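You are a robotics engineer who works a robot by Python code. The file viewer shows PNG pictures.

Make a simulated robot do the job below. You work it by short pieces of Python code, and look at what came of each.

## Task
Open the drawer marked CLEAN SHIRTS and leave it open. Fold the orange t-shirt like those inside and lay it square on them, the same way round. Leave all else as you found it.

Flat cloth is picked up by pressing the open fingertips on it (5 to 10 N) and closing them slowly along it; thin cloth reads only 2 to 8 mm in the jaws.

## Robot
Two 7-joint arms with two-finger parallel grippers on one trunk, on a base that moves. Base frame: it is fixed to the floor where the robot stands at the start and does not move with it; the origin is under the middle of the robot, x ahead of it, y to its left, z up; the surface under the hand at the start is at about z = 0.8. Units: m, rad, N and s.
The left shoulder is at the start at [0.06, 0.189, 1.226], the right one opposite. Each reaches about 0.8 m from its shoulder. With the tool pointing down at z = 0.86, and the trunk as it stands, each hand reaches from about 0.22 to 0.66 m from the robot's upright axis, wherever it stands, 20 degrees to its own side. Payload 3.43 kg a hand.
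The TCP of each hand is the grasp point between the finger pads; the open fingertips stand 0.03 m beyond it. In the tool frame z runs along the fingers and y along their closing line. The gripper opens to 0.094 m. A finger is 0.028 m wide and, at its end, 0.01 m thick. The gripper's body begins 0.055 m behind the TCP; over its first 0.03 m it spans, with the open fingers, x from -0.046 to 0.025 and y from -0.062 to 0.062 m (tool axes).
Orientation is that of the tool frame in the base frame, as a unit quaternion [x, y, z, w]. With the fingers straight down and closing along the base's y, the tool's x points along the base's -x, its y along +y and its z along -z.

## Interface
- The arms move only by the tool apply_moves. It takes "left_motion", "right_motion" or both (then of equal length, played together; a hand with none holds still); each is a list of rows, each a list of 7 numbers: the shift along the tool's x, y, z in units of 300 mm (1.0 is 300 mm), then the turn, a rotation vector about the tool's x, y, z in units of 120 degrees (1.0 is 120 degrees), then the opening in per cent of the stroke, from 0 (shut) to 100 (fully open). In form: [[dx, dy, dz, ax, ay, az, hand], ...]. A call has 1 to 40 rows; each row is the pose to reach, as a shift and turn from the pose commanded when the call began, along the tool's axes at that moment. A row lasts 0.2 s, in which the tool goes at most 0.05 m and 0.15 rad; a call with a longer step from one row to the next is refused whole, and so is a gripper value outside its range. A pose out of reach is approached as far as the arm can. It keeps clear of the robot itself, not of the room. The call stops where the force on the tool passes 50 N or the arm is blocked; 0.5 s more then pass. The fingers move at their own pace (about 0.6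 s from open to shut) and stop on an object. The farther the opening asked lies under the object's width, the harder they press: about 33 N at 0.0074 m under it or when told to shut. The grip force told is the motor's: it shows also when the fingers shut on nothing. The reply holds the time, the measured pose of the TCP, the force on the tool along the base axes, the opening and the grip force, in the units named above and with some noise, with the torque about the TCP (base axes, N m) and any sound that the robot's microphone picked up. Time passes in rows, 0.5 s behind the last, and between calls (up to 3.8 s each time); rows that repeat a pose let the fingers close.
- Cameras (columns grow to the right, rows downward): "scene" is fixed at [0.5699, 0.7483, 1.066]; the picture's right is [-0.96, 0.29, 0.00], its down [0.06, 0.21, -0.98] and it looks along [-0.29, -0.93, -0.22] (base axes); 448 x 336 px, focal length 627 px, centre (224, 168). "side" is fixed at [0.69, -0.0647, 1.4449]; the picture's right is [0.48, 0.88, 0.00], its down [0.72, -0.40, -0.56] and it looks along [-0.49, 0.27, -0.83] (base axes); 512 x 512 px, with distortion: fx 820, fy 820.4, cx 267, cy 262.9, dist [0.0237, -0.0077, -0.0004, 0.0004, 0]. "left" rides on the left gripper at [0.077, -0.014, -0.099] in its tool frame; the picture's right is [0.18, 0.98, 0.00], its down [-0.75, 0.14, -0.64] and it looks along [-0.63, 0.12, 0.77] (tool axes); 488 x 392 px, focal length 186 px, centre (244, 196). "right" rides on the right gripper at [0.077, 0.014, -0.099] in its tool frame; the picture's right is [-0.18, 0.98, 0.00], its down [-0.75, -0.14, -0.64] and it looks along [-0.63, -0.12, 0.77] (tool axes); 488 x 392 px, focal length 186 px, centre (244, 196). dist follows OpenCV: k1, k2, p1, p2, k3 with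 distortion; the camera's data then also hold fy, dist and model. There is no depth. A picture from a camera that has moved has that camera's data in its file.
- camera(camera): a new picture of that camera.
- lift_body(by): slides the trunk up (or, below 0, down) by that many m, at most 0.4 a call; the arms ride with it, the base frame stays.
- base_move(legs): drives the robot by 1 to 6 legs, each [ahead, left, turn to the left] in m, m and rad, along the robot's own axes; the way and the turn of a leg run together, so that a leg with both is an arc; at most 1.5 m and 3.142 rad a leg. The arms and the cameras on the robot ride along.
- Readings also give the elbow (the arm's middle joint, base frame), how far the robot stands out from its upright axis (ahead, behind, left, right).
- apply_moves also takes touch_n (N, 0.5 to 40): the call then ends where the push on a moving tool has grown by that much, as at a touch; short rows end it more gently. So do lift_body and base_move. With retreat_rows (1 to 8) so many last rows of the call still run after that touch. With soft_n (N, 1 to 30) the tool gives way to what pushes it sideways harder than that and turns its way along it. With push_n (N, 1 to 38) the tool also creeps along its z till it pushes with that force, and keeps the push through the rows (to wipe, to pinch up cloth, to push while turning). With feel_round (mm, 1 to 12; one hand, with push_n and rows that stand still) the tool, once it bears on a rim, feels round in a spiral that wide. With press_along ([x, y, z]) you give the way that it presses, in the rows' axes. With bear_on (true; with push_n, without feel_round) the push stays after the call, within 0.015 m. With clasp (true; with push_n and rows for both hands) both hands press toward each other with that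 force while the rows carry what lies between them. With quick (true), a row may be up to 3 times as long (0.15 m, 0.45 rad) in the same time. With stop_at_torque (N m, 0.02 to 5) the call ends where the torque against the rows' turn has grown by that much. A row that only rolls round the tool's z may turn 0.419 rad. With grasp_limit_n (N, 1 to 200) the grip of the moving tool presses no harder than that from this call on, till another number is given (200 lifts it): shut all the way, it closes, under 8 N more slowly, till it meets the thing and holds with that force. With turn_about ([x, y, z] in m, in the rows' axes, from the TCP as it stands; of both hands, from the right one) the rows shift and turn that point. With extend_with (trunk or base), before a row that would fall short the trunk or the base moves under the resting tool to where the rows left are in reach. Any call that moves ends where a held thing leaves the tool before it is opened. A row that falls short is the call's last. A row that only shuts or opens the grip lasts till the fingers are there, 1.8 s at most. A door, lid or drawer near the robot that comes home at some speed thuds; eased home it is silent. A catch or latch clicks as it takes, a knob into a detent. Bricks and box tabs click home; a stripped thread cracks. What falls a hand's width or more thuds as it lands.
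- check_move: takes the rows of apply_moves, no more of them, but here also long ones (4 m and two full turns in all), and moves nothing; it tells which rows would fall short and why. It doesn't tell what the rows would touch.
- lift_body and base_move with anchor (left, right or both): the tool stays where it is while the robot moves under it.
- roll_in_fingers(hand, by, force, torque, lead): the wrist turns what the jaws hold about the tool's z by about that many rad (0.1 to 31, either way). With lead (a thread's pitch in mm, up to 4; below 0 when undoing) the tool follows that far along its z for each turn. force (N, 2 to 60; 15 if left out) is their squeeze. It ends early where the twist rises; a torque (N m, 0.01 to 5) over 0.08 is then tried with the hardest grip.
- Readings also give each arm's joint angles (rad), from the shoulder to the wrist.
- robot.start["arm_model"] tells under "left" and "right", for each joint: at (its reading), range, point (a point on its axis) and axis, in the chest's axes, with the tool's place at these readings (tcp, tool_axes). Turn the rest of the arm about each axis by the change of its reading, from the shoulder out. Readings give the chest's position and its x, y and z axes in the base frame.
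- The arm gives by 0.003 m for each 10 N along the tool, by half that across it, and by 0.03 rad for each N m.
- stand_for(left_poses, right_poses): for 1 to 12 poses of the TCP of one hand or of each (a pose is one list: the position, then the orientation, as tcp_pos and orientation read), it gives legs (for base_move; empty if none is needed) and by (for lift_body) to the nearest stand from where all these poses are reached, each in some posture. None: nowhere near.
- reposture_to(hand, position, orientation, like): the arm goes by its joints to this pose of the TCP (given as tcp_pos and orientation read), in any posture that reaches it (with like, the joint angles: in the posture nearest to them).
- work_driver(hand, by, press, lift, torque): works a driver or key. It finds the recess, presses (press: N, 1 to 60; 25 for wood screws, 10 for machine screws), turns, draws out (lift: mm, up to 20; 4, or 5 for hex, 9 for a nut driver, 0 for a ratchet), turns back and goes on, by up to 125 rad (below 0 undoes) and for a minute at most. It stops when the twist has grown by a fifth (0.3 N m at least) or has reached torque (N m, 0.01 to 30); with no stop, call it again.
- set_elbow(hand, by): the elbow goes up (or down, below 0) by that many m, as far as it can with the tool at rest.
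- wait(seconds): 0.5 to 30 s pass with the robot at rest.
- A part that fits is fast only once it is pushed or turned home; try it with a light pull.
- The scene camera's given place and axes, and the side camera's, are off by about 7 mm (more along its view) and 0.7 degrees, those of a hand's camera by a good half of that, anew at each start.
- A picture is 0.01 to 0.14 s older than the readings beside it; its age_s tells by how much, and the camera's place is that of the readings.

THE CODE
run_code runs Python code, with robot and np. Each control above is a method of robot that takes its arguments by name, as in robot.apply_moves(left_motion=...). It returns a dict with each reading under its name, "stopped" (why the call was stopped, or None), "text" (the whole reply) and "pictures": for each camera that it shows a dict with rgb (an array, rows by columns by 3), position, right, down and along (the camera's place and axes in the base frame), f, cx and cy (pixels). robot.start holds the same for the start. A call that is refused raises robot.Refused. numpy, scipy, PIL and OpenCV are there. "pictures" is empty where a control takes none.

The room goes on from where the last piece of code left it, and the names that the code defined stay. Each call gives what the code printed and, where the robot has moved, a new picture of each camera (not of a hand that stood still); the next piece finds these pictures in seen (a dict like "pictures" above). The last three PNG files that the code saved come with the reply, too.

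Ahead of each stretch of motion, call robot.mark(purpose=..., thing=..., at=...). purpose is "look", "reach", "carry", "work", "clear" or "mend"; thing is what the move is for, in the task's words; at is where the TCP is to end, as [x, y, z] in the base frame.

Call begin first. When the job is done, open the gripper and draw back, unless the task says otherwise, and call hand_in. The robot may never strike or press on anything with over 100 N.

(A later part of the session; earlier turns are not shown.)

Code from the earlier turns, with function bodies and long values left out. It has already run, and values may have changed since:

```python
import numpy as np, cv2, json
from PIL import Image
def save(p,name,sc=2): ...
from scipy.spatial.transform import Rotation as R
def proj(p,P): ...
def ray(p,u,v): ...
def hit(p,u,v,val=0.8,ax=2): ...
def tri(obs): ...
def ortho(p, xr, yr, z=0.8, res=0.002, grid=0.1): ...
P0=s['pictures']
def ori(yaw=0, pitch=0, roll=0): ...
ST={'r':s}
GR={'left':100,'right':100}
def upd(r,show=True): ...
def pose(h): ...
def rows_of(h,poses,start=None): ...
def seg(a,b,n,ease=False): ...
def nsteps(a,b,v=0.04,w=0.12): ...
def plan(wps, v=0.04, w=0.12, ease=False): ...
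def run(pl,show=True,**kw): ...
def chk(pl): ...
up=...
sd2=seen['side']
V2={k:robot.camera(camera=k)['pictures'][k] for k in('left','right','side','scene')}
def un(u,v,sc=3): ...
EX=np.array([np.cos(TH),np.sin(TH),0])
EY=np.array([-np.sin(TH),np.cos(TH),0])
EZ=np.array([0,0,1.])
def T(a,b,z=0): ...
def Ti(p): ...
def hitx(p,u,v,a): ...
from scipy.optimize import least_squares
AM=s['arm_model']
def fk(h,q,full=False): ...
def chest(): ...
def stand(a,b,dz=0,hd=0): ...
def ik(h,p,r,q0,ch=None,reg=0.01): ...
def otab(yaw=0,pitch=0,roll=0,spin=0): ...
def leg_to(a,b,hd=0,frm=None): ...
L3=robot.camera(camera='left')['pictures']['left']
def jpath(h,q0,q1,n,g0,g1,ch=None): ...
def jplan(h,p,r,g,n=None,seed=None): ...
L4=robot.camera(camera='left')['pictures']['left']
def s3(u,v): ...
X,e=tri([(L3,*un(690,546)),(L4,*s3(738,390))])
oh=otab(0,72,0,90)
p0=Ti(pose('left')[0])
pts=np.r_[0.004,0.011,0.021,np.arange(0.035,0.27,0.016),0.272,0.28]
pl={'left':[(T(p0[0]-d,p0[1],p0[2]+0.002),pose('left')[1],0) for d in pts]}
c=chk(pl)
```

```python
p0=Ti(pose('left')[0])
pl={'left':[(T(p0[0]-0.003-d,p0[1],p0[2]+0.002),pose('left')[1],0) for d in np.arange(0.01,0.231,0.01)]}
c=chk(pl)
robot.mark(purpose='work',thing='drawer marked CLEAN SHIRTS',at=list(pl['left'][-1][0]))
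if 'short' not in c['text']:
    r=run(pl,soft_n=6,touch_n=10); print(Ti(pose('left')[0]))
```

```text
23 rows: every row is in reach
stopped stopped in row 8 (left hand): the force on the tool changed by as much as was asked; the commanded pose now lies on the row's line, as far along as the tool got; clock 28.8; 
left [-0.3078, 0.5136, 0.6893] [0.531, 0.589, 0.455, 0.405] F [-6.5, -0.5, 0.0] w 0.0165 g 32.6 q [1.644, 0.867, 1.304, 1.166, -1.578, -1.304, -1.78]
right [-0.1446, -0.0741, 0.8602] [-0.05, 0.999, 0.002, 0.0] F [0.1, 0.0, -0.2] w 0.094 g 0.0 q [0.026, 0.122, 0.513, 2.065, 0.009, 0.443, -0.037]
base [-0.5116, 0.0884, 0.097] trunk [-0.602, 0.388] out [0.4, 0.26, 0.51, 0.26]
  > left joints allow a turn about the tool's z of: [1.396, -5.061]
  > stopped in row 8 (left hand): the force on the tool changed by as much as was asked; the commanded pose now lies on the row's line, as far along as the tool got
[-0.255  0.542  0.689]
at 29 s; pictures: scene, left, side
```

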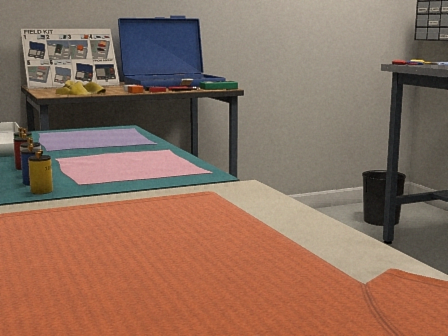

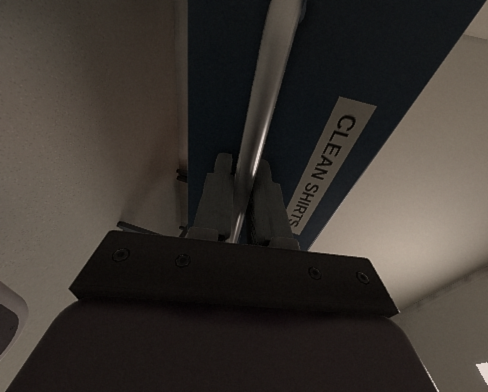

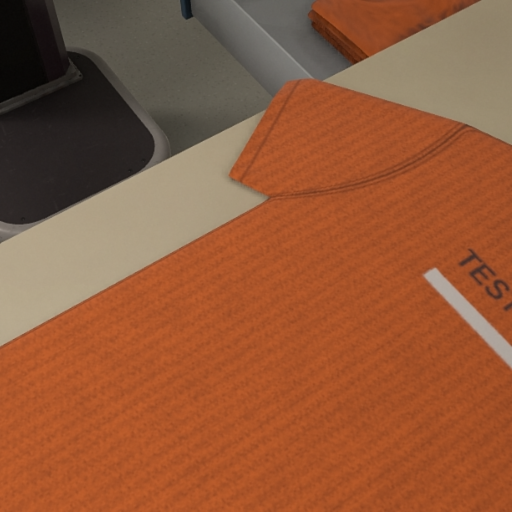

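```python
p0,r0=pose('left'); pt=Ti(p0)
GR['left']=0
o=[(p0,r0,45),(p0,r0,50)]
o+=seg((p0,r0,50),(T(pt[0]-0.055,pt[1],pt[2]+0.02),r0,60),2)
q0=np.array(ST['r']['left_joint angles'])
qa,e1,e2=ik('left',o[-1][0],r0,q0);print(qa,e1,e2)
qb,e1,e2=ik('left',T(-0.27,0.56,0.86),otab(0,45,0,50),qa);print(qb,e1,e2)
qc,e1,e2=ik('left',T(-0.09,0.53,0.96),otab(0,0),[0.6,0.1,0.5,2.0,0,0.5,-0.6]);print(qc,e1,e2)
o+=jpath('left',qa,qb,8,60,80)+jpath('left',qb,qc,12,80,100)
print(np.array([Ti(a[0]) for a in o]))
print([nsteps(o[i],o[i+1],0.049,0.148) for i in range(len(o)-1)])
pl={'left':o};c=chk(pl)
```

```text
[ 1.884  0.794  1.281  1.233 -1.824 -1.263 -1.743] 2.5328811831414467e-05 1.7454891998199438e-05
[ 1.468  0.071  0.796  2.099 -1.643 -0.781 -0.623] 0.0001052096494400398 0.00026846855910350064
[ 0.532  0.343  0.214  1.646 -0.001  0.94  -0.529] 7.906193819282586e-05 0.00025610182701742677
[[-0.255  0.542  0.689]
 [-0.255  0.542  0.689]
 [-0.283  0.542  0.699]
 [-0.31   0.542  0.709]
 [-0.308  0.555  0.724]
 [-0.303  0.566  0.741]
 [-0.298  0.573  0.759]
 [-0.292  0.578  0.779]
 [-0.286  0.579  0.799]
 [-0.28   0.576  0.82 ]
 [-0.274  0.57   0.84 ]
 [-0.27   0.56   0.86 ]
 [-0.265  0.599  0.856]
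 [-0.259  0.633  0.858]
 [-0.251  0.661  0.864]
 [-0.241  0.681  0.872]
 [-0.229  0.693  0.883]
 [-0.214  0.696  0.893]
 [-0.198  0.69   0.903]
 [-0.179  0.675  0.913]
 [-0.157  0.651  0.923]
 [-0.135  0.618  0.933]
 [-0.112  0.577  0.945]
 [-0.09   0.53   0.96 ]]
[1, 1, 1, 1, 1, 1, 1, 1, 1, 1, 1, 2, 1, 1, 1, 1, 1, 1, 1, 1, 1, 1, 2]
24 rows: every row is in reach
at 29 s; pictures: scene, side
```

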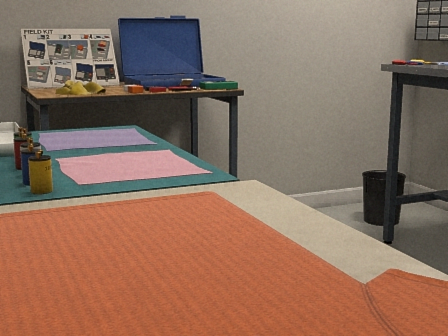

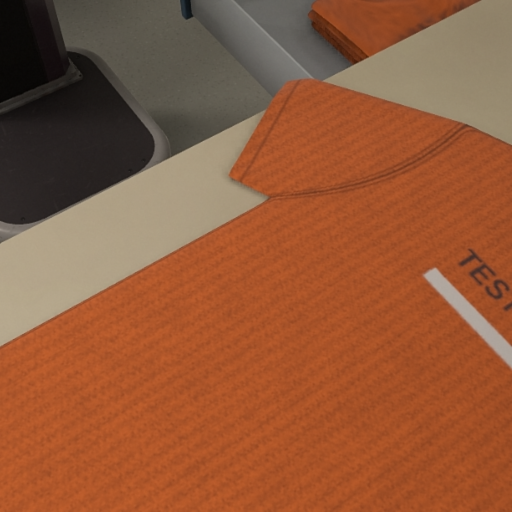

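```python
o2=o[:12]
mid=jpath('left',qb,qc,14,80,100)
for i,m in enumerate(mid):
    t=(i+1)/14
    o2.append((T(-0.27+0.18*t,0.56-0.03*t+0.03*np.sin(np.pi*t),0.86+0.06*t),m[1],m[2]))
print([nsteps(o2[i],o2[i+1],0.049,0.148) for i in range(len(o2)-1)])
pl={'left':o2};c=chk(pl)
if 'short' not in c['text']:
    robot.mark(purpose='clear',thing='drawer marked CLEAN SHIRTS',at=list(o2[-1][0]))
    r=run(pl)
    L5=robot.camera(camera='left')['pictures']['left']; up(L5,'a.png')
```

```text
[1, 1, 1, 1, 1, 1, 1, 1, 1, 1, 1, 1, 1, 1, 1, 1, 1, 1, 1, 1, 1, 1, 1, 1, 1]
26 rows: left hand would fall short: row 22, 23, 24, 25, 26 (row 22: joint 7 at its end (1 is at the shoulder); short by 0.006 m and 0.035 rad; another posture of the arm reaches the last pose; with extend_with the robot looks for a place from which the rows are in reach)
at 29 s; pictures: scene, side
```

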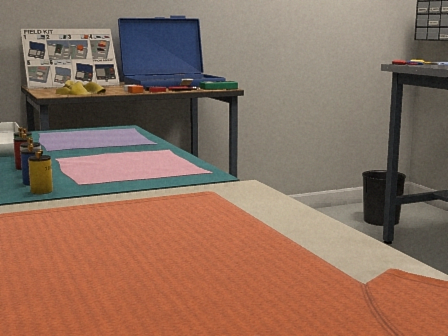

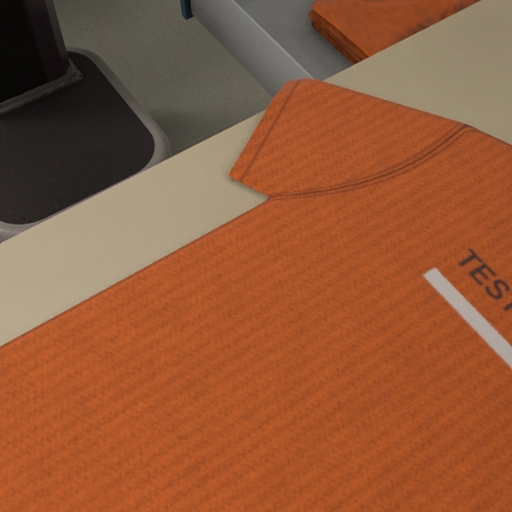

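```python
def hpath(h,q0,q1,Ps,g0,g1,ch=None,ts=None):
    c,Rc=ch or chest(); o=[];n=len(Ps); rg=np.array(AM[h]['range']); qs=[]
    for i,P in enumerate(Ps):
        t=(i+1)/n if ts is None else ts[i]; qr=np.array(q0)*(1-t)+np.array(q1)*t; pl_=Rc.T@(P-c)
        f=lambda x: np.r_[(fk(h,np.r_[x,qr[4:]])[0]-pl_)*10,0.1*(x-qr[:4])]
        x=least_squares(f,np.clip(qr[:4],rg[:4,0]+.03,rg[:4,1]-.03),bounds=(rg[:4,0]+.02,rg[:4,1]-.02)).x; q=np.r_[x,qr[4:]]; qs.append(q)
        p,Ro=fk(h,q); o.append((c+Rc@p,R.from_matrix(Rc@Ro),g0*(1-t)+g1*t))
    return o,np.array(qs)
qc,e1,e2=ik('left',T(-0.09,0.53,0.92),otab(0,0),[0.6,0.2,0.4,1.8,0,0.7,-0.6]);print(qc,e1,e2)
n=20; Ps=[]
for i in range(n):
    t=(i+1)/n; A,B,C=np.array([-0.31,0.542,0.709]),np.array([-0.33,0.58,0.93]),np.array([-0.09,0.53,0.92])
    Ps.append(T(*((1-t)**2*A+2*t*(1-t)*B+t*t*C)))
hp,qs=hpath('left',qa,qc,Ps,60,100)
o2=o[:4]+hp
print(np.array([np.r_[Ti(a[0]),Ti(a[1].apply([0,0,1])),Ti(a[0]+a[1].apply([0.1,0,-0.1]))] for a in hp]))
print([nsteps(o2[i],o2[i+1],0.049,0.148) for i in range(len(o2)-1)])
pl={'left':o2};c=chk(pl)
```

```text
[ 0.533  0.35   0.336  1.621 -0.001  0.836 -0.529] 1.8044758268753992e-05 4.7963483393935755e-05
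[[-0.311  0.546  0.73   0.929  0.048 -0.367 -0.412  0.64   0.76 ]
 [-0.311  0.549  0.751  0.877  0.067 -0.476 -0.413  0.64   0.786]
 [-0.31   0.552  0.77   0.812  0.079 -0.579 -0.411  0.641  0.813]
 [-0.307  0.554  0.788  0.738  0.093 -0.669 -0.406  0.641  0.841]
 [-0.304  0.556  0.805  0.661  0.114 -0.742 -0.399  0.639  0.867]
 [-0.298  0.557  0.82   0.586  0.142 -0.798 -0.391  0.637  0.892]
 [-0.292  0.558  0.835  0.516  0.175 -0.838 -0.382  0.633  0.915]
 [-0.284  0.559  0.848  0.454  0.209 -0.866 -0.372  0.628  0.935]
 [-0.275  0.559  0.861  0.399  0.241 -0.885 -0.362  0.623  0.952]
 [-0.265  0.558  0.872  0.35   0.268 -0.897 -0.352  0.616  0.966]
 [-0.253  0.557  0.882  0.306  0.289 -0.907 -0.342  0.61   0.979]
 [-0.24   0.556  0.891  0.264  0.301 -0.916 -0.331  0.602  0.989]
 [-0.226  0.554  0.898  0.223  0.305 -0.926 -0.319  0.595  0.997]
 [-0.21   0.552  0.905  0.183  0.298 -0.937 -0.306  0.586  1.004]
 [-0.194  0.55   0.91   0.143  0.28  -0.949 -0.291  0.577  1.009]
 [-0.175  0.547  0.915  0.105  0.249 -0.963 -0.275  0.568  1.013]
 [-0.156  0.543  0.918  0.07   0.206 -0.976 -0.257  0.558  1.016]
 [-0.135  0.539  0.92   0.04   0.149 -0.988 -0.236  0.548  1.018]
 [-0.113  0.535  0.92   0.016  0.08  -0.997 -0.214  0.539  1.019]
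 [-0.09   0.53   0.92   0.     0.    -1.    -0.19   0.53   1.02 ]]
[1, 1, 1, 2, 1, 1, 1, 1, 1, 1, 1, 1, 1, 1, 1, 1, 1, 1, 1, 1, 1, 1, 1]
24 rows: every row is in reach
at 29 s; pictures: scene, side
```

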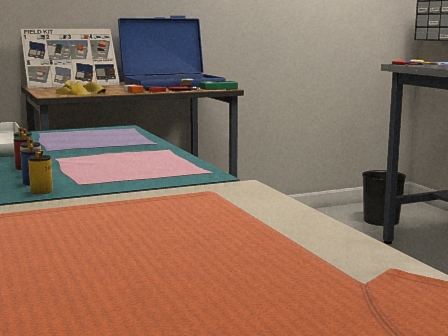

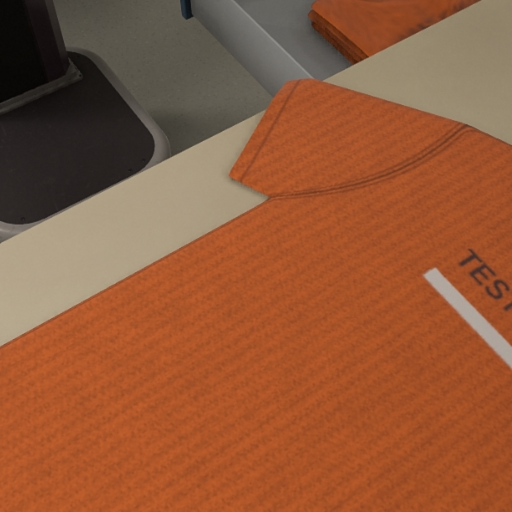

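```python
def refine(o,start,v=0.047,w=0.143):
    out=[];prev=start
    for x in o:
        out+=seg(prev,x,nsteps(prev,x,v,w)); prev=x
    return out
pl={'left':refine(o2,(*pose('left'),0))};c=chk(pl)
if 'short' not in c['text']:
    robot.mark(purpose='clear',thing='drawer marked CLEAN SHIRTS',at=list(o2[-1][0]))
    r=run(pl)
    L5=robot.camera(camera='left')['pictures']['left']; up(L5,'a.png')
```

```text
26 rows: every row is in reach
stopped None; clock 35.5; 
left [-0.1396, 0.5185, 0.9205] [-0.051, 0.999, -0.001, 0.001] F [-0.1, -0.3, 0.1] w 0.0935 g 0.0 q [0.534, 0.389, 0.258, 1.684, 0.002, 0.808, -0.531]
right [-0.143, -0.0744, 0.8599] [-0.049, 0.999, 0.001, -0.001] F [0.1, -0.4, -0.2] w 0.094 g 0.1 q [0.028, 0.091, 0.588, 2.021, 0.009, 0.443, -0.037]
base [-0.5113, 0.0884, 0.097] trunk [-0.602, 0.388] out [0.46, 0.26, 0.46, 0.26]
  > left joints allow a turn about the tool's z of: [2.443, -3.491]
at 35 s; pictures: scene, left, side, a.png
```

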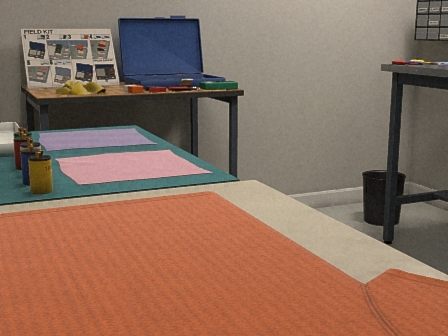

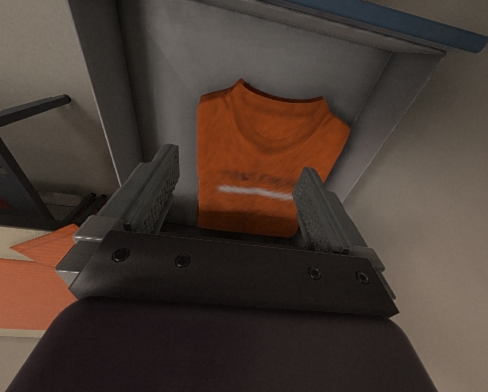

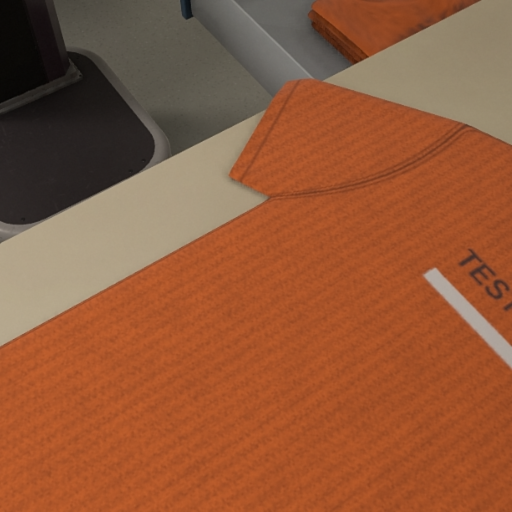

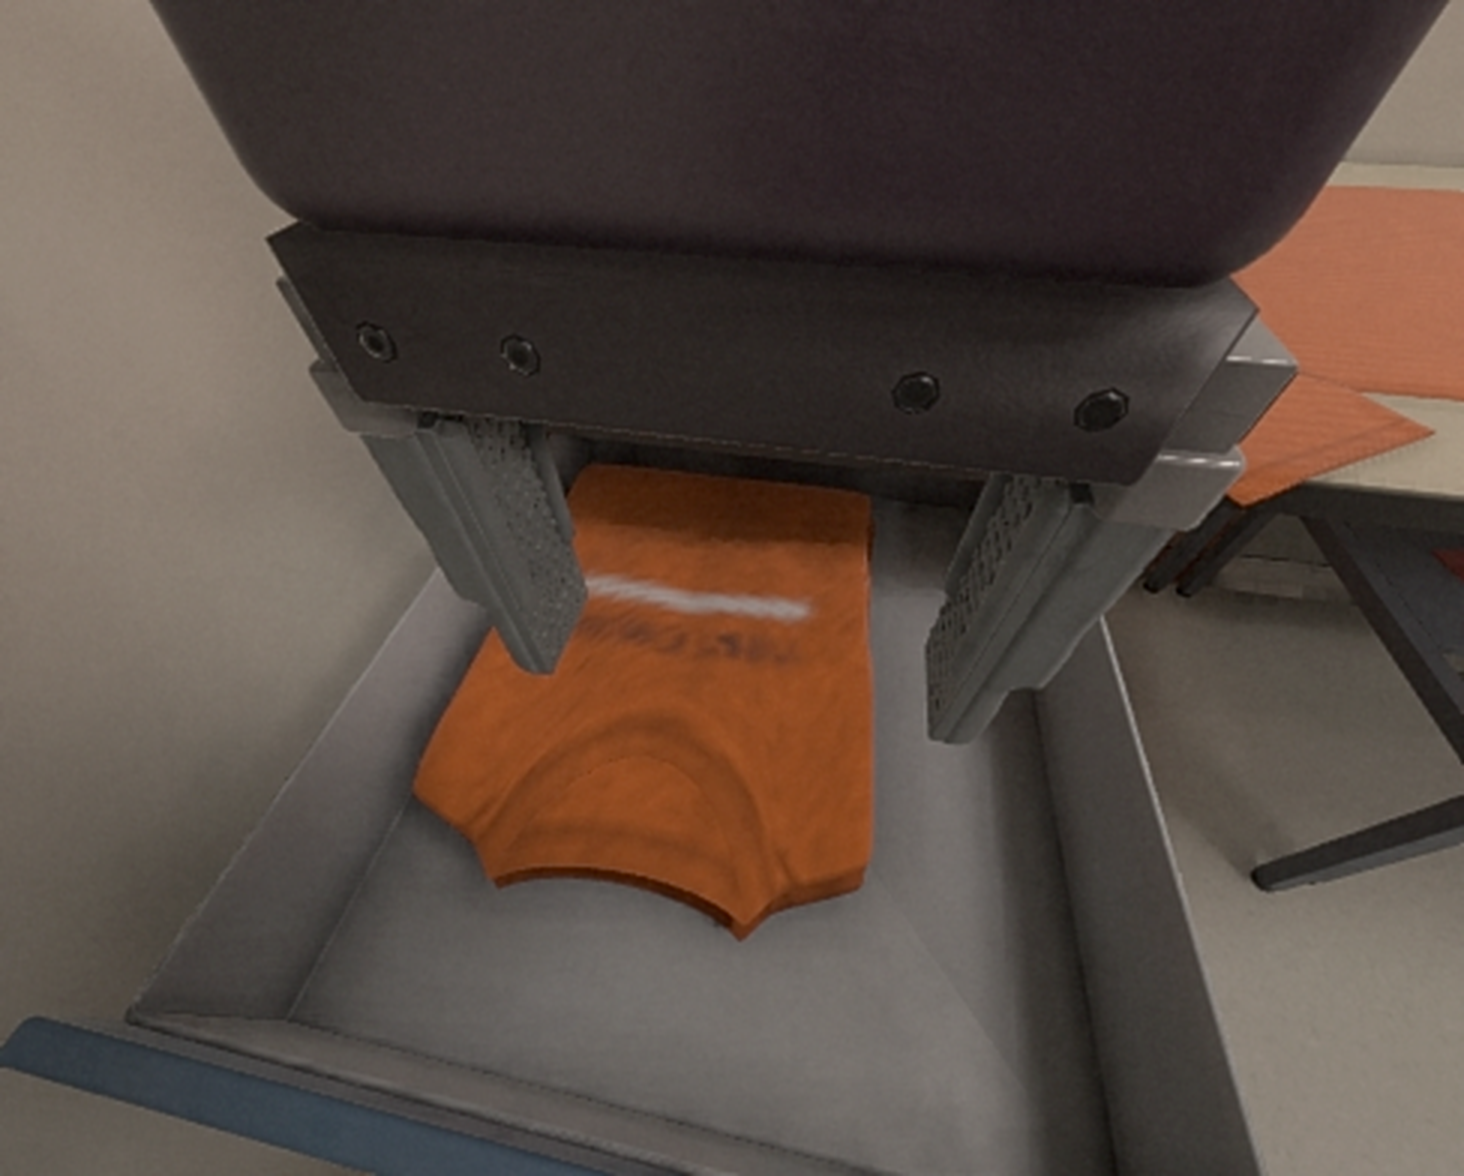

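```python
def orthoT(p,ar,br,z=0.8,res=0.001,grid=0.05,gam=0.8):
    As=np.arange(ar[1],ar[0],-res); Bs=np.arange(br[1],br[0],-res)
    A,B=np.meshgrid(As,Bs,indexing='ij'); P=A[...,None]*EX+B[...,None]*EY+z*EZ
    uv=np.nan_to_num(proj(p,P),nan=-10).astype(np.float32)
    src=(255*(p['rgb']/255.)**gam).astype(np.uint8)
    im=np.ascontiguousarray(cv2.remap(src,uv[...,0]-0.5,uv[...,1]-0.5,cv2.INTER_CUBIC))
    if grid:
        o=im.copy()
        for x in np.arange(np.ceil(ar[0]/grid)*grid,ar[1],grid):
            r=int(round((ar[1]-x)/res)); cv2.line(o,(0,r),(o.shape[1],r),(0,255,255),1)
            for t in(im,o): cv2.putText(t,'%.2f'%x,(2,r-2),0,0.4,(255,255,0),1)
        for y in np.arange(np.ceil(br[0]/grid)*grid,br[1],grid):
            c=int(round((br[1]-y)/res)); cv2.line(o,(c,0),(c,o.shape[0]),(0,255,255),1)
            for t in(im,o): cv2.putText(t,'%.2f'%y,(c+2,12),0,0.4,(255,255,0),1)
        im=cv2.addWeighted(im,0.72,o,0.28,0)
    return im
def avg(cam,n=4):
    ps=[robot.camera(camera=cam)['pictures'][cam] for i in range(n)]; p=dict(ps[-1]); p['rgb']=np.mean([q['rgb'] for q in ps],0).astype(np.uint8); return p
L5=avg('left');S5=avg('side')
robot.mark(purpose='reach',thing='orange t-shirt',at=list(T(0.3,0.3,0.95)))
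r=upd(robot.lift_body(by=0.14))
L6=avg('left'); up(L6,'a.png')
Image.fromarray(np.hstack([orthoT(p,(-0.25,0.35),(0.28,0.8),0.68) for p in(L5,L6,S5)])).save('b.png')
im=Image.fromarray(S5['rgb']).crop((280,0,500,90)).resize((1320,540),Image.LANCZOS); im.save('c.png')
```

```text
stopped None; clock 37.7; 
left [-0.1395, 0.5184, 1.0598] [-0.05, 0.999, 0.0, 0.002] F [0.1, -0.1, -0.1] w 0.0935 g 0.2 q [0.534, 0.389, 0.258, 1.688, 0.003, 0.803, -0.532]
right [-0.1428, -0.0743, 0.9993] [-0.049, 0.999, 0.001, -0.001] F [-0.3, -0.4, -0.9] w 0.094 g 0.1 q [0.028, 0.094, 0.585, 2.023, 0.009, 0.442, -0.037]
base [-0.5113, 0.0884, 0.097] trunk [-0.747, 0.243] out [0.46, 0.26, 0.46, 0.26]
at 38 s; pictures: scene, right, left, side, a.png, b.png, c.png
```

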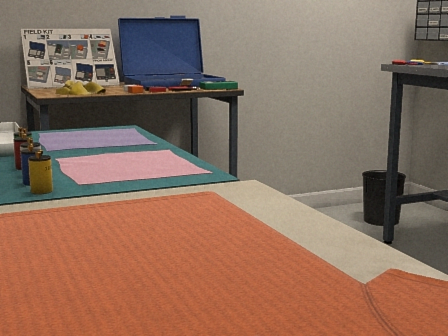

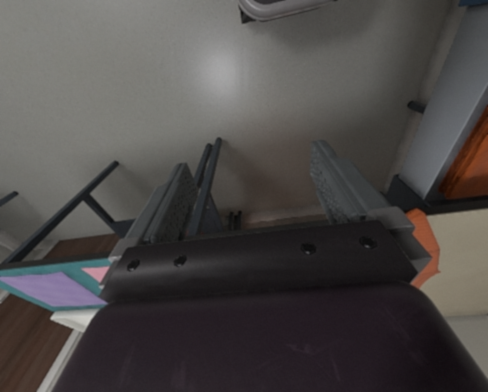

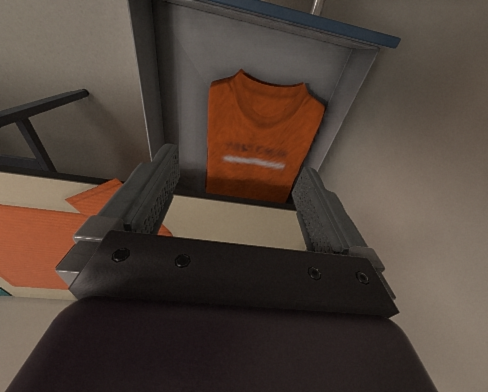

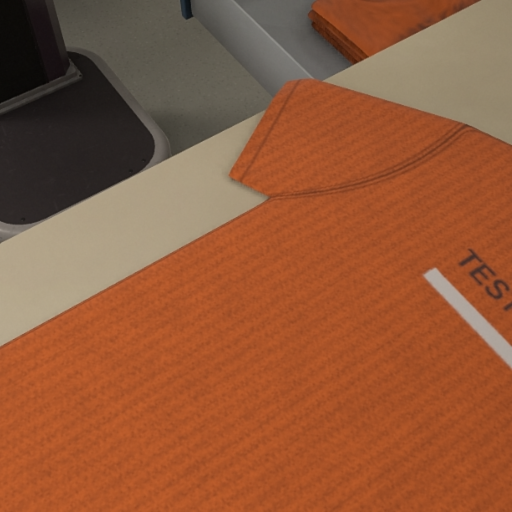

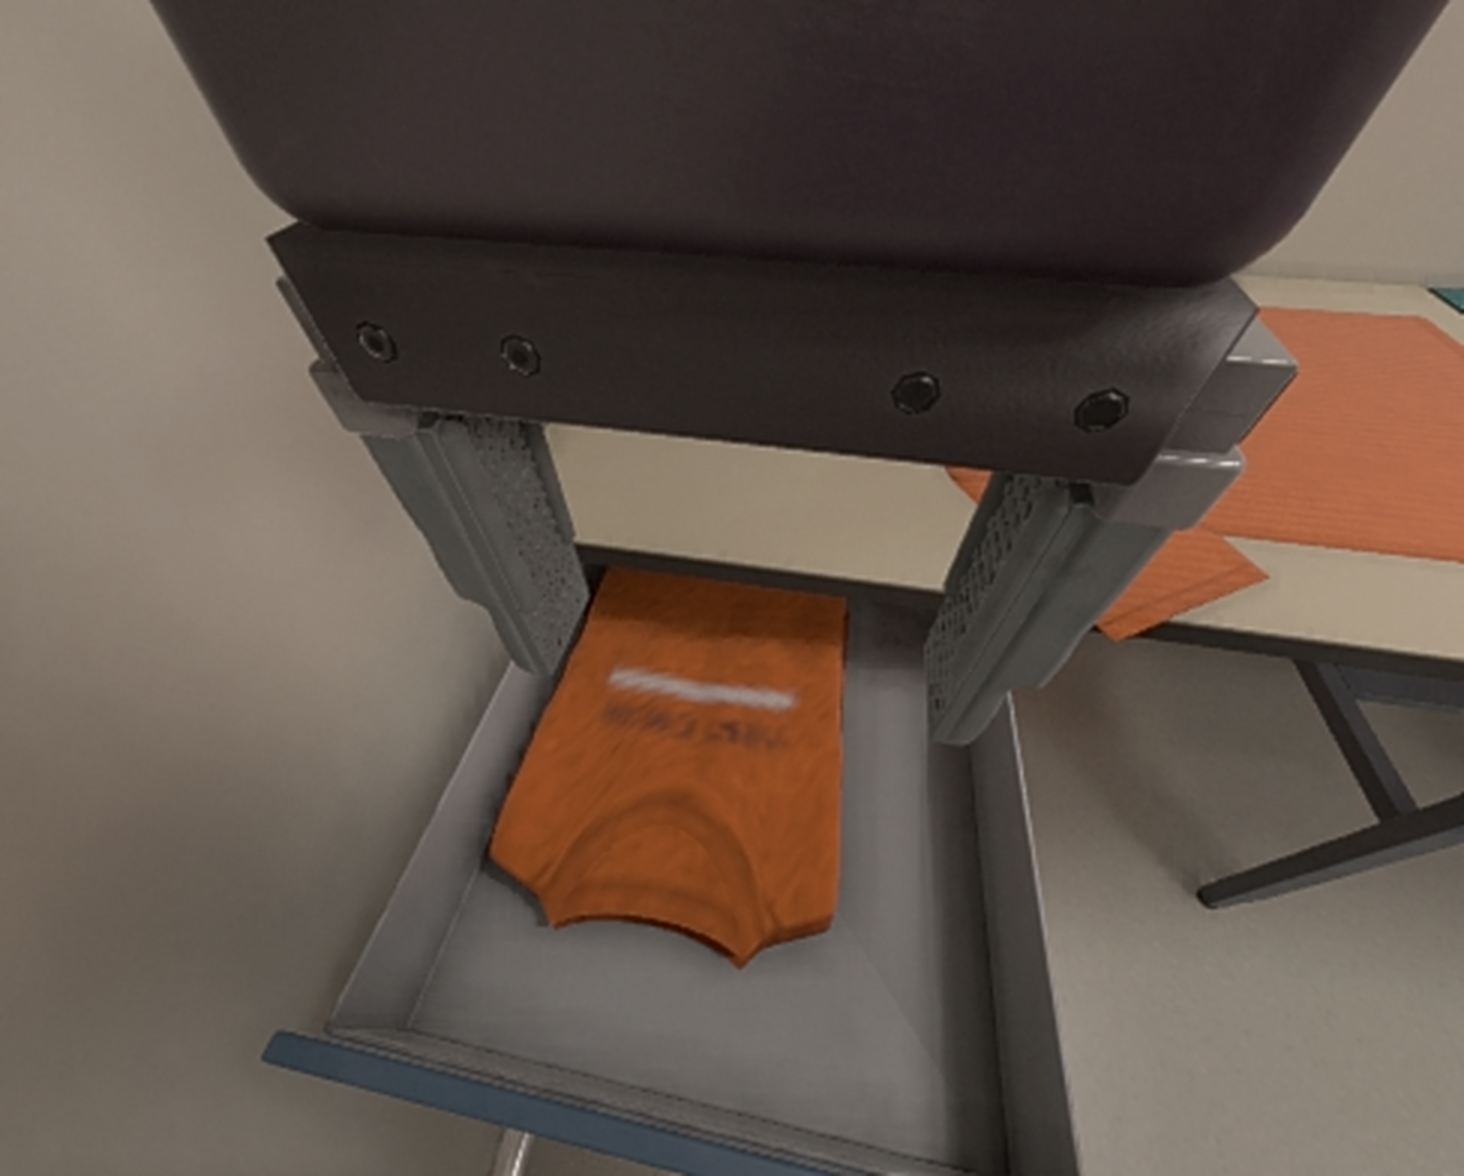

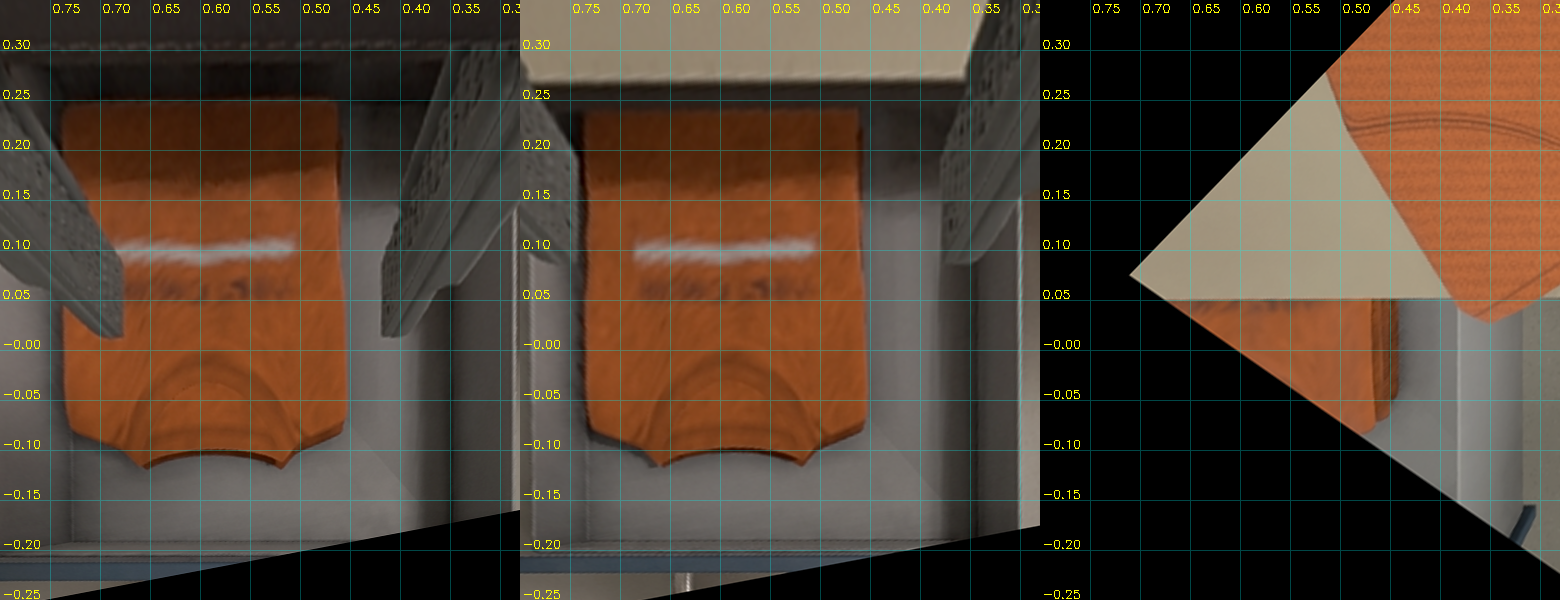

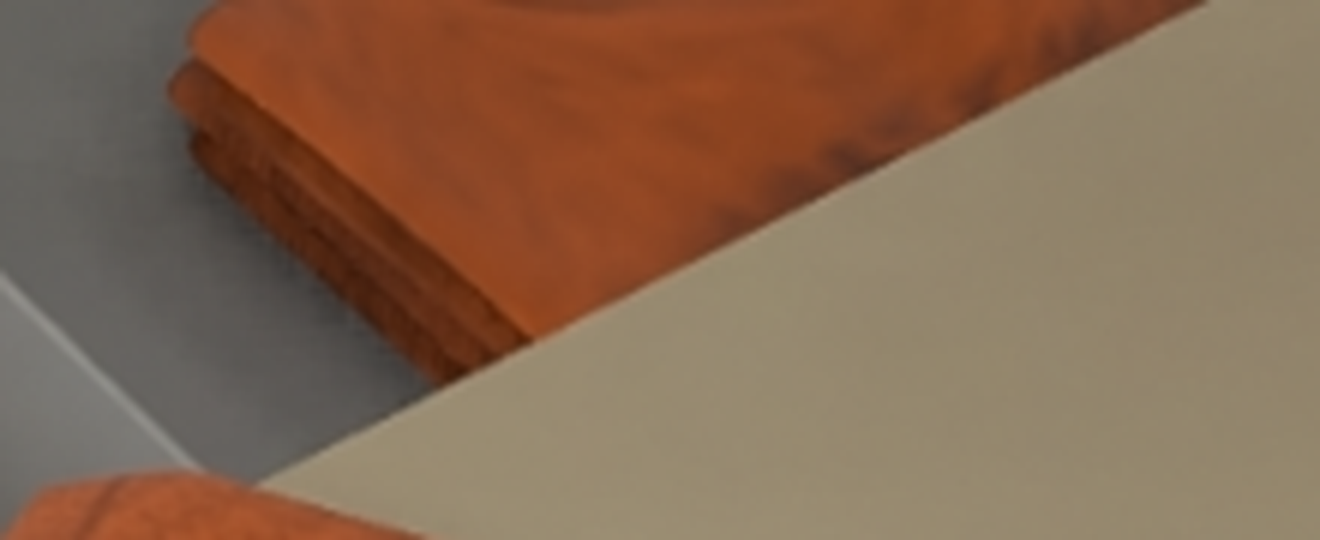

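```python
for nm,a,b in[('collar L',(497,885),(555,923)),('collar R',(742,932),(742,960)),('sh L',(415,785),(490,855)),('sh R',(865,872),(835,917)),('stripe R',(808,610),(795,699)),('blue corner',(35,1018),(280,1031)),('box corner',(128,1020),(327,1027)),('floor corner',(292,1018),(412,1027))]:
    X,e=tri([(L5,*un(*a)),(L6,*un(*b))]); print(nm,Ti(X),e)
X,e=tri([(L5,*un(865,872)),(L6,*un(835,917)),(S5,280+192/6,45/6)]);print(Ti(X),e)
print('far end',[Ti(hit(L5,*un(*q),0.685)) for q in[(585,467),(868,497)]])
print('box front rim',[Ti(hit(L5,*un(*q),0.755)) for q in[(170,1020),(760,1172)]])
print('under edge',hitx(L6,*un(700,580),0.157),hitx(L6,*un(700,558),0.157))
im=Image.fromarray((255*(L5['rgb']/255.)**0.5).astype(np.uint8)).rotate(180).crop((170,125,345,215)).resize((1400,720),Image.LANCZOS); im.save('a.png')
```

```text
collar L [-0.112  0.669  0.642] [array([-0.6,  1. ]), array([ 0.4, -0.8])]
collar R [-0.098  0.518  0.563] [array([-0.5,  0. ]), array([0.4, 0. ])]
sh L [-0.08   0.72   0.692] [array([ 0.4, -0.4]), array([-0.3,  0.3])]
sh R [-0.062  0.447  0.634] [array([-0.3, -0.2]), array([0.2, 0.2])]
stripe R [0.108 0.504 0.674] [array([-0.6, -0.1]), array([0.5, 0.1])]
blue corner [-0.2    0.757  0.771] [array([-0.5,  0.8]), array([ 0.2, -0.5])]
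box corner [-0.197  0.75   0.742] [array([-1. ,  1.8]), array([ 0.4, -1.2])]
floor corner [-0.191  0.738  0.659] [array([-0.3,  0.9]), array([ 0.2, -0.6])]
[-0.073  0.457  0.686] [array([0.2, 2.1]), array([1.7, 0.4]), array([-3.7,  0.1])]
far end [array([0.232, 0.731, 0.685]), array([0.239, 0.465, 0.685])]
box front rim [array([-0.194,  0.723,  0.755]), array([-0.192,  0.5  ,  0.755])]
under edge [0.157 0.604 0.774] [0.157 0.602 0.803]
at 38 s; pictures: a.png
```

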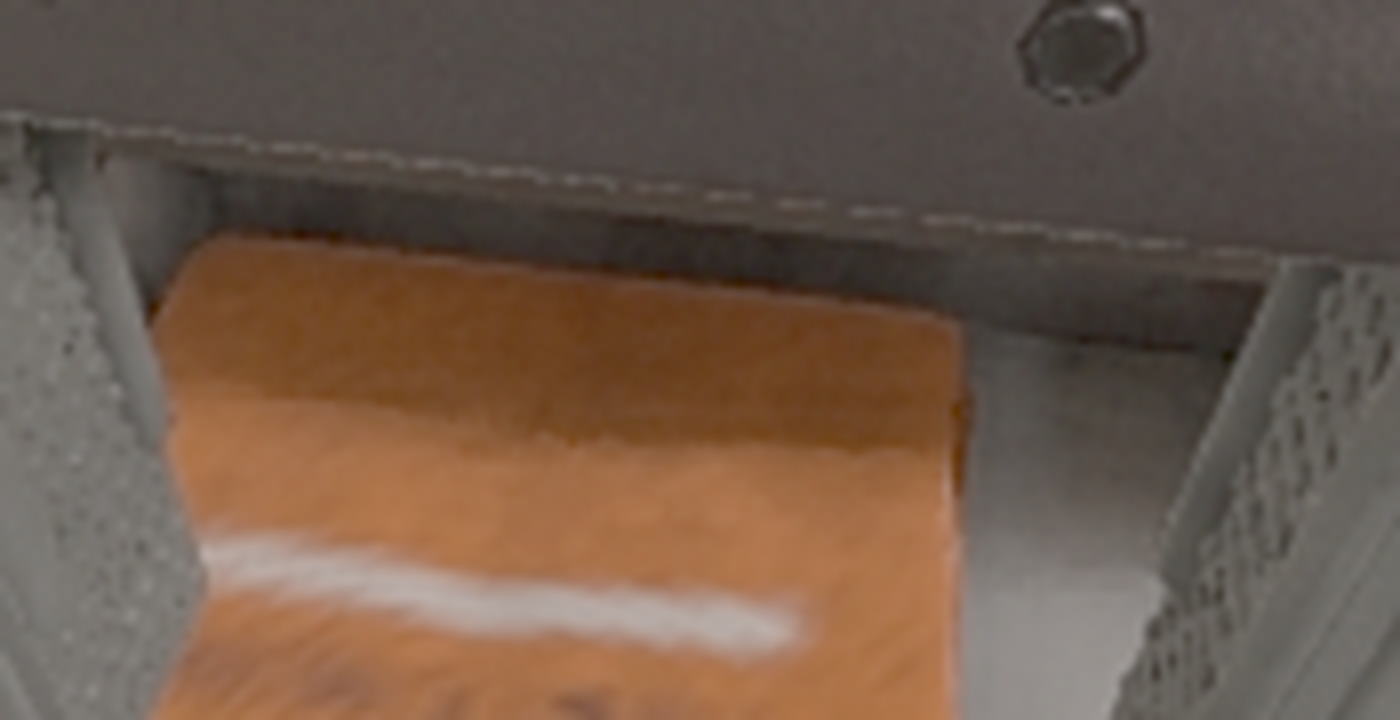

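```python
def un(u,v,sc=3): return ((488*sc-u)/sc,(392*sc-v)/sc)
def s3(u,v): return (u/3,v/3)
od=otab(0,0)
pl=plan({'left':[(T(-0.155,0.545,0.83),od,100),(T(-0.162,0.545,0.76),od,100)]},v=0.04)
c=chk(pl)
c2=chk({'left':pl['left']+seg(pl['left'][-1],(T(-0.30,0.545,0.76),od,100),5)})
if 'short' not in c2['text']:
    robot.mark(purpose='reach',thing='drawer marked CLEAN SHIRTS',at=list(T(-0.162,0.545,0.76)))
    r=run(pl); L7=avg('left',2)
    robot.mark(purpose='work',thing='drawer marked CLEAN SHIRTS',at=list(T(-0.30,0.545,0.76)))
    r=run(plan({'left':[(T(-0.30,0.545,0.76),od,100)]},v=0.005),touch_n=26); print(Ti(pose('left')[0]))
```

```text
9 rows: every row is in reach
14 rows: every row is in reach
stopped None; clock 40.1; 
left [-0.2161, 0.5262, 0.7607] [-0.051, 0.999, -0.001, -0.001] F [0.2, -0.2, 0.0] w 0.0935 g 0.0 q [0.677, 0.972, 0.581, 1.492, -0.002, 0.098, -0.672]
right [-0.1432, -0.0743, 1.0001] [-0.049, 0.999, 0.001, 0.0] F [-0.2, -0.4, -0.9] w 0.094 g 0.0 q [0.028, 0.093, 0.585, 2.023, 0.009, 0.442, -0.038]
base [-0.5113, 0.0884, 0.097] trunk [-0.747, 0.243] out [0.4, 0.26, 0.47, 0.26]
  > left joints allow a turn about the tool's z of: [5.061, -3.665]
stopped stopped in row 27 (left hand): the force on the tool passed its limit at 50 N (the readings are from after the stop); the commanded pose is now the measured one; clock 45.9; 
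left [-0.3355, 0.5167, 0.7607] [-0.053, 0.999, 0.003, 0.009] F [3.4, -0.4, -0.1] w 0.0932 g 0.1 q [0.974, 0.941, 0.609, 1.796, -0.051, -0.222, -0.913]
right [-0.1428, -0.074, 1.0002] [-0.049, 0.999, 0.001, -0.001] F [0.1, -0.3, -0.3] w 0.094 g 0.1 q [0.028, 0.068, 0.627, 1.995, 0.009, 0.45, -0.037]
base [-0.5114, 0.0884, 0.097] trunk [-0.748, 0.242] out [0.4, 0.26, 0.5, 0.26]
  > left joints allow a turn about the tool's z of: [2.094, -3.84]
  > stops so far: 1, the hardest at 50 N
  > stopped in row 27 (left hand): the force on the tool passed its limit at 50 N (the readings are from after the stop); the commanded pose is now the measured one
[-0.283  0.547  0.761]
at 46 s; hardest force stop 50 N; pictures: scene, left, side
```

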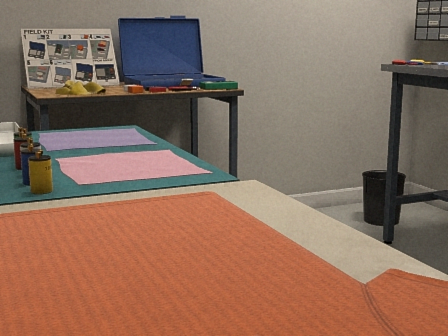

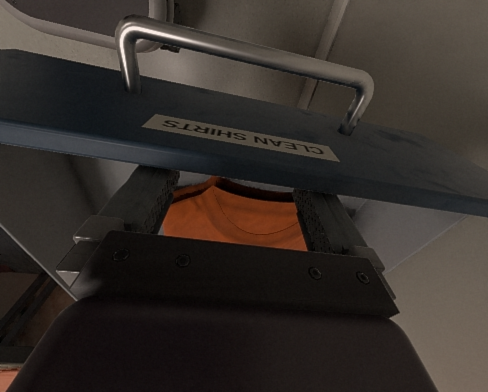

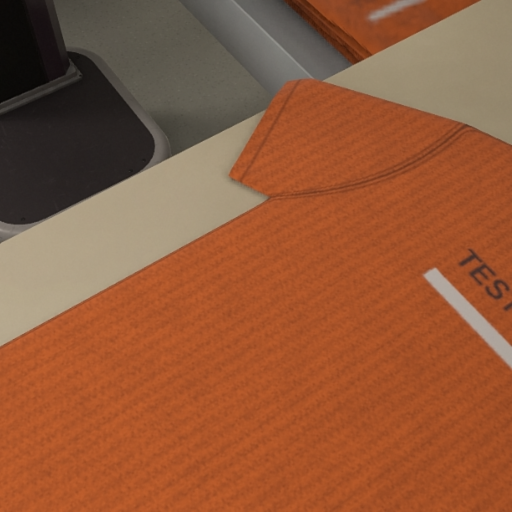

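```python
pl=plan({'left':[(T(-0.268,0.547,0.80),od,100),(T(-0.24,0.53,0.90),od,100),(T(-0.17,0.50,1.0),od,100)]},v=0.04)
c=chk(pl)
if 'short' not in c['text']:
    robot.mark(purpose='clear',thing='drawer marked CLEAN SHIRTS',at=list(T(-0.17,0.50,1.0)))
    r=run(pl); L8=avg('left'); S8=avg('side'); up(L8,'a.png')
    Image.fromarray(np.hstack([orthoT(p,(-0.35,0.25),(0.28,0.8),0.688) for p in(L8,S8)])).save('b.png')
# column corner, in the robot's own frame, from two stands
def to_robot(p,xyh):
    Rz=R.from_euler('z',-xyh[2]); q=dict(p); q['position']=Rz.apply(p['position']-[xyh[0],xyh[1],0])
    for k in('right','down','along'): q[k]=Rz.apply(p[k])
    return q
A=to_robot(sd2,[0.0035,-0.0007,-0.003]);B=to_robot(S5,[-0.5113,0.0884,0.097])
for x in(0.05,0.08,0.1,0.12): print(x,hit(A,118,180,x,0),hit(A,76,0,x,0),hit(B,70,65,x,0),hit(B,55,0,x,0))
ims=[orthoT(P0[k],(0.1,0.95),(-0.33,0.55),0.802,res=0.0012) for k in('left','right')]
Image.fromarray(np.vstack([np.hstack(ims),np.hstack([orthoT(p,(0.1,0.95),(-0.33,0.55),0.802,res=0.0012) for p in(S5,V2['scene'])])])).save('c.png')
```

```text
9 rows: every row is in reach
stopped None; clock 48.8; 
left [-0.2173, 0.4793, 0.9989] [-0.05, 0.999, 0.002, -0.002] F [0.3, -0.1, -0.2] w 0.0935 g 0.1 q [0.572, 0.0, 0.845, 1.716, -0.009, 0.581, -0.562]
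right [-0.1428, -0.0747, 0.9999] [-0.049, 0.999, 0.001, -0.001] F [-0.5, -0.4, -0.1] w 0.094 g 0.1 q [0.028, 0.136, 0.506, 2.07, 0.009, 0.429, -0.037]
base [-0.5113, 0.0884, 0.097] trunk [-0.748, 0.242] out [0.4, 0.26, 0.42, 0.26]
  > left joints allow a turn about the tool's z of: [2.443, -3.491]
  > stops so far: 1, the hardest at 50 N
0.05 [0.05  0.086 0.696] [0.05  0.086 0.953] [0.05  0.077 0.422] [0.05  0.08  0.561]
0.08 [0.08  0.079 0.731] [0.08  0.079 0.976] [0.08  0.068 0.449] [0.08  0.071 0.584]
0.1 [0.1   0.074 0.755] [0.1   0.074 0.991] [0.1   0.062 0.467] [0.1   0.065 0.6  ]
0.12 [0.12  0.069 0.778] [0.12  0.069 1.007] [0.12  0.055 0.485] [0.12  0.059 0.616]
at 49 s; pictures: scene, left, side, a.png, b.png, c.png
```

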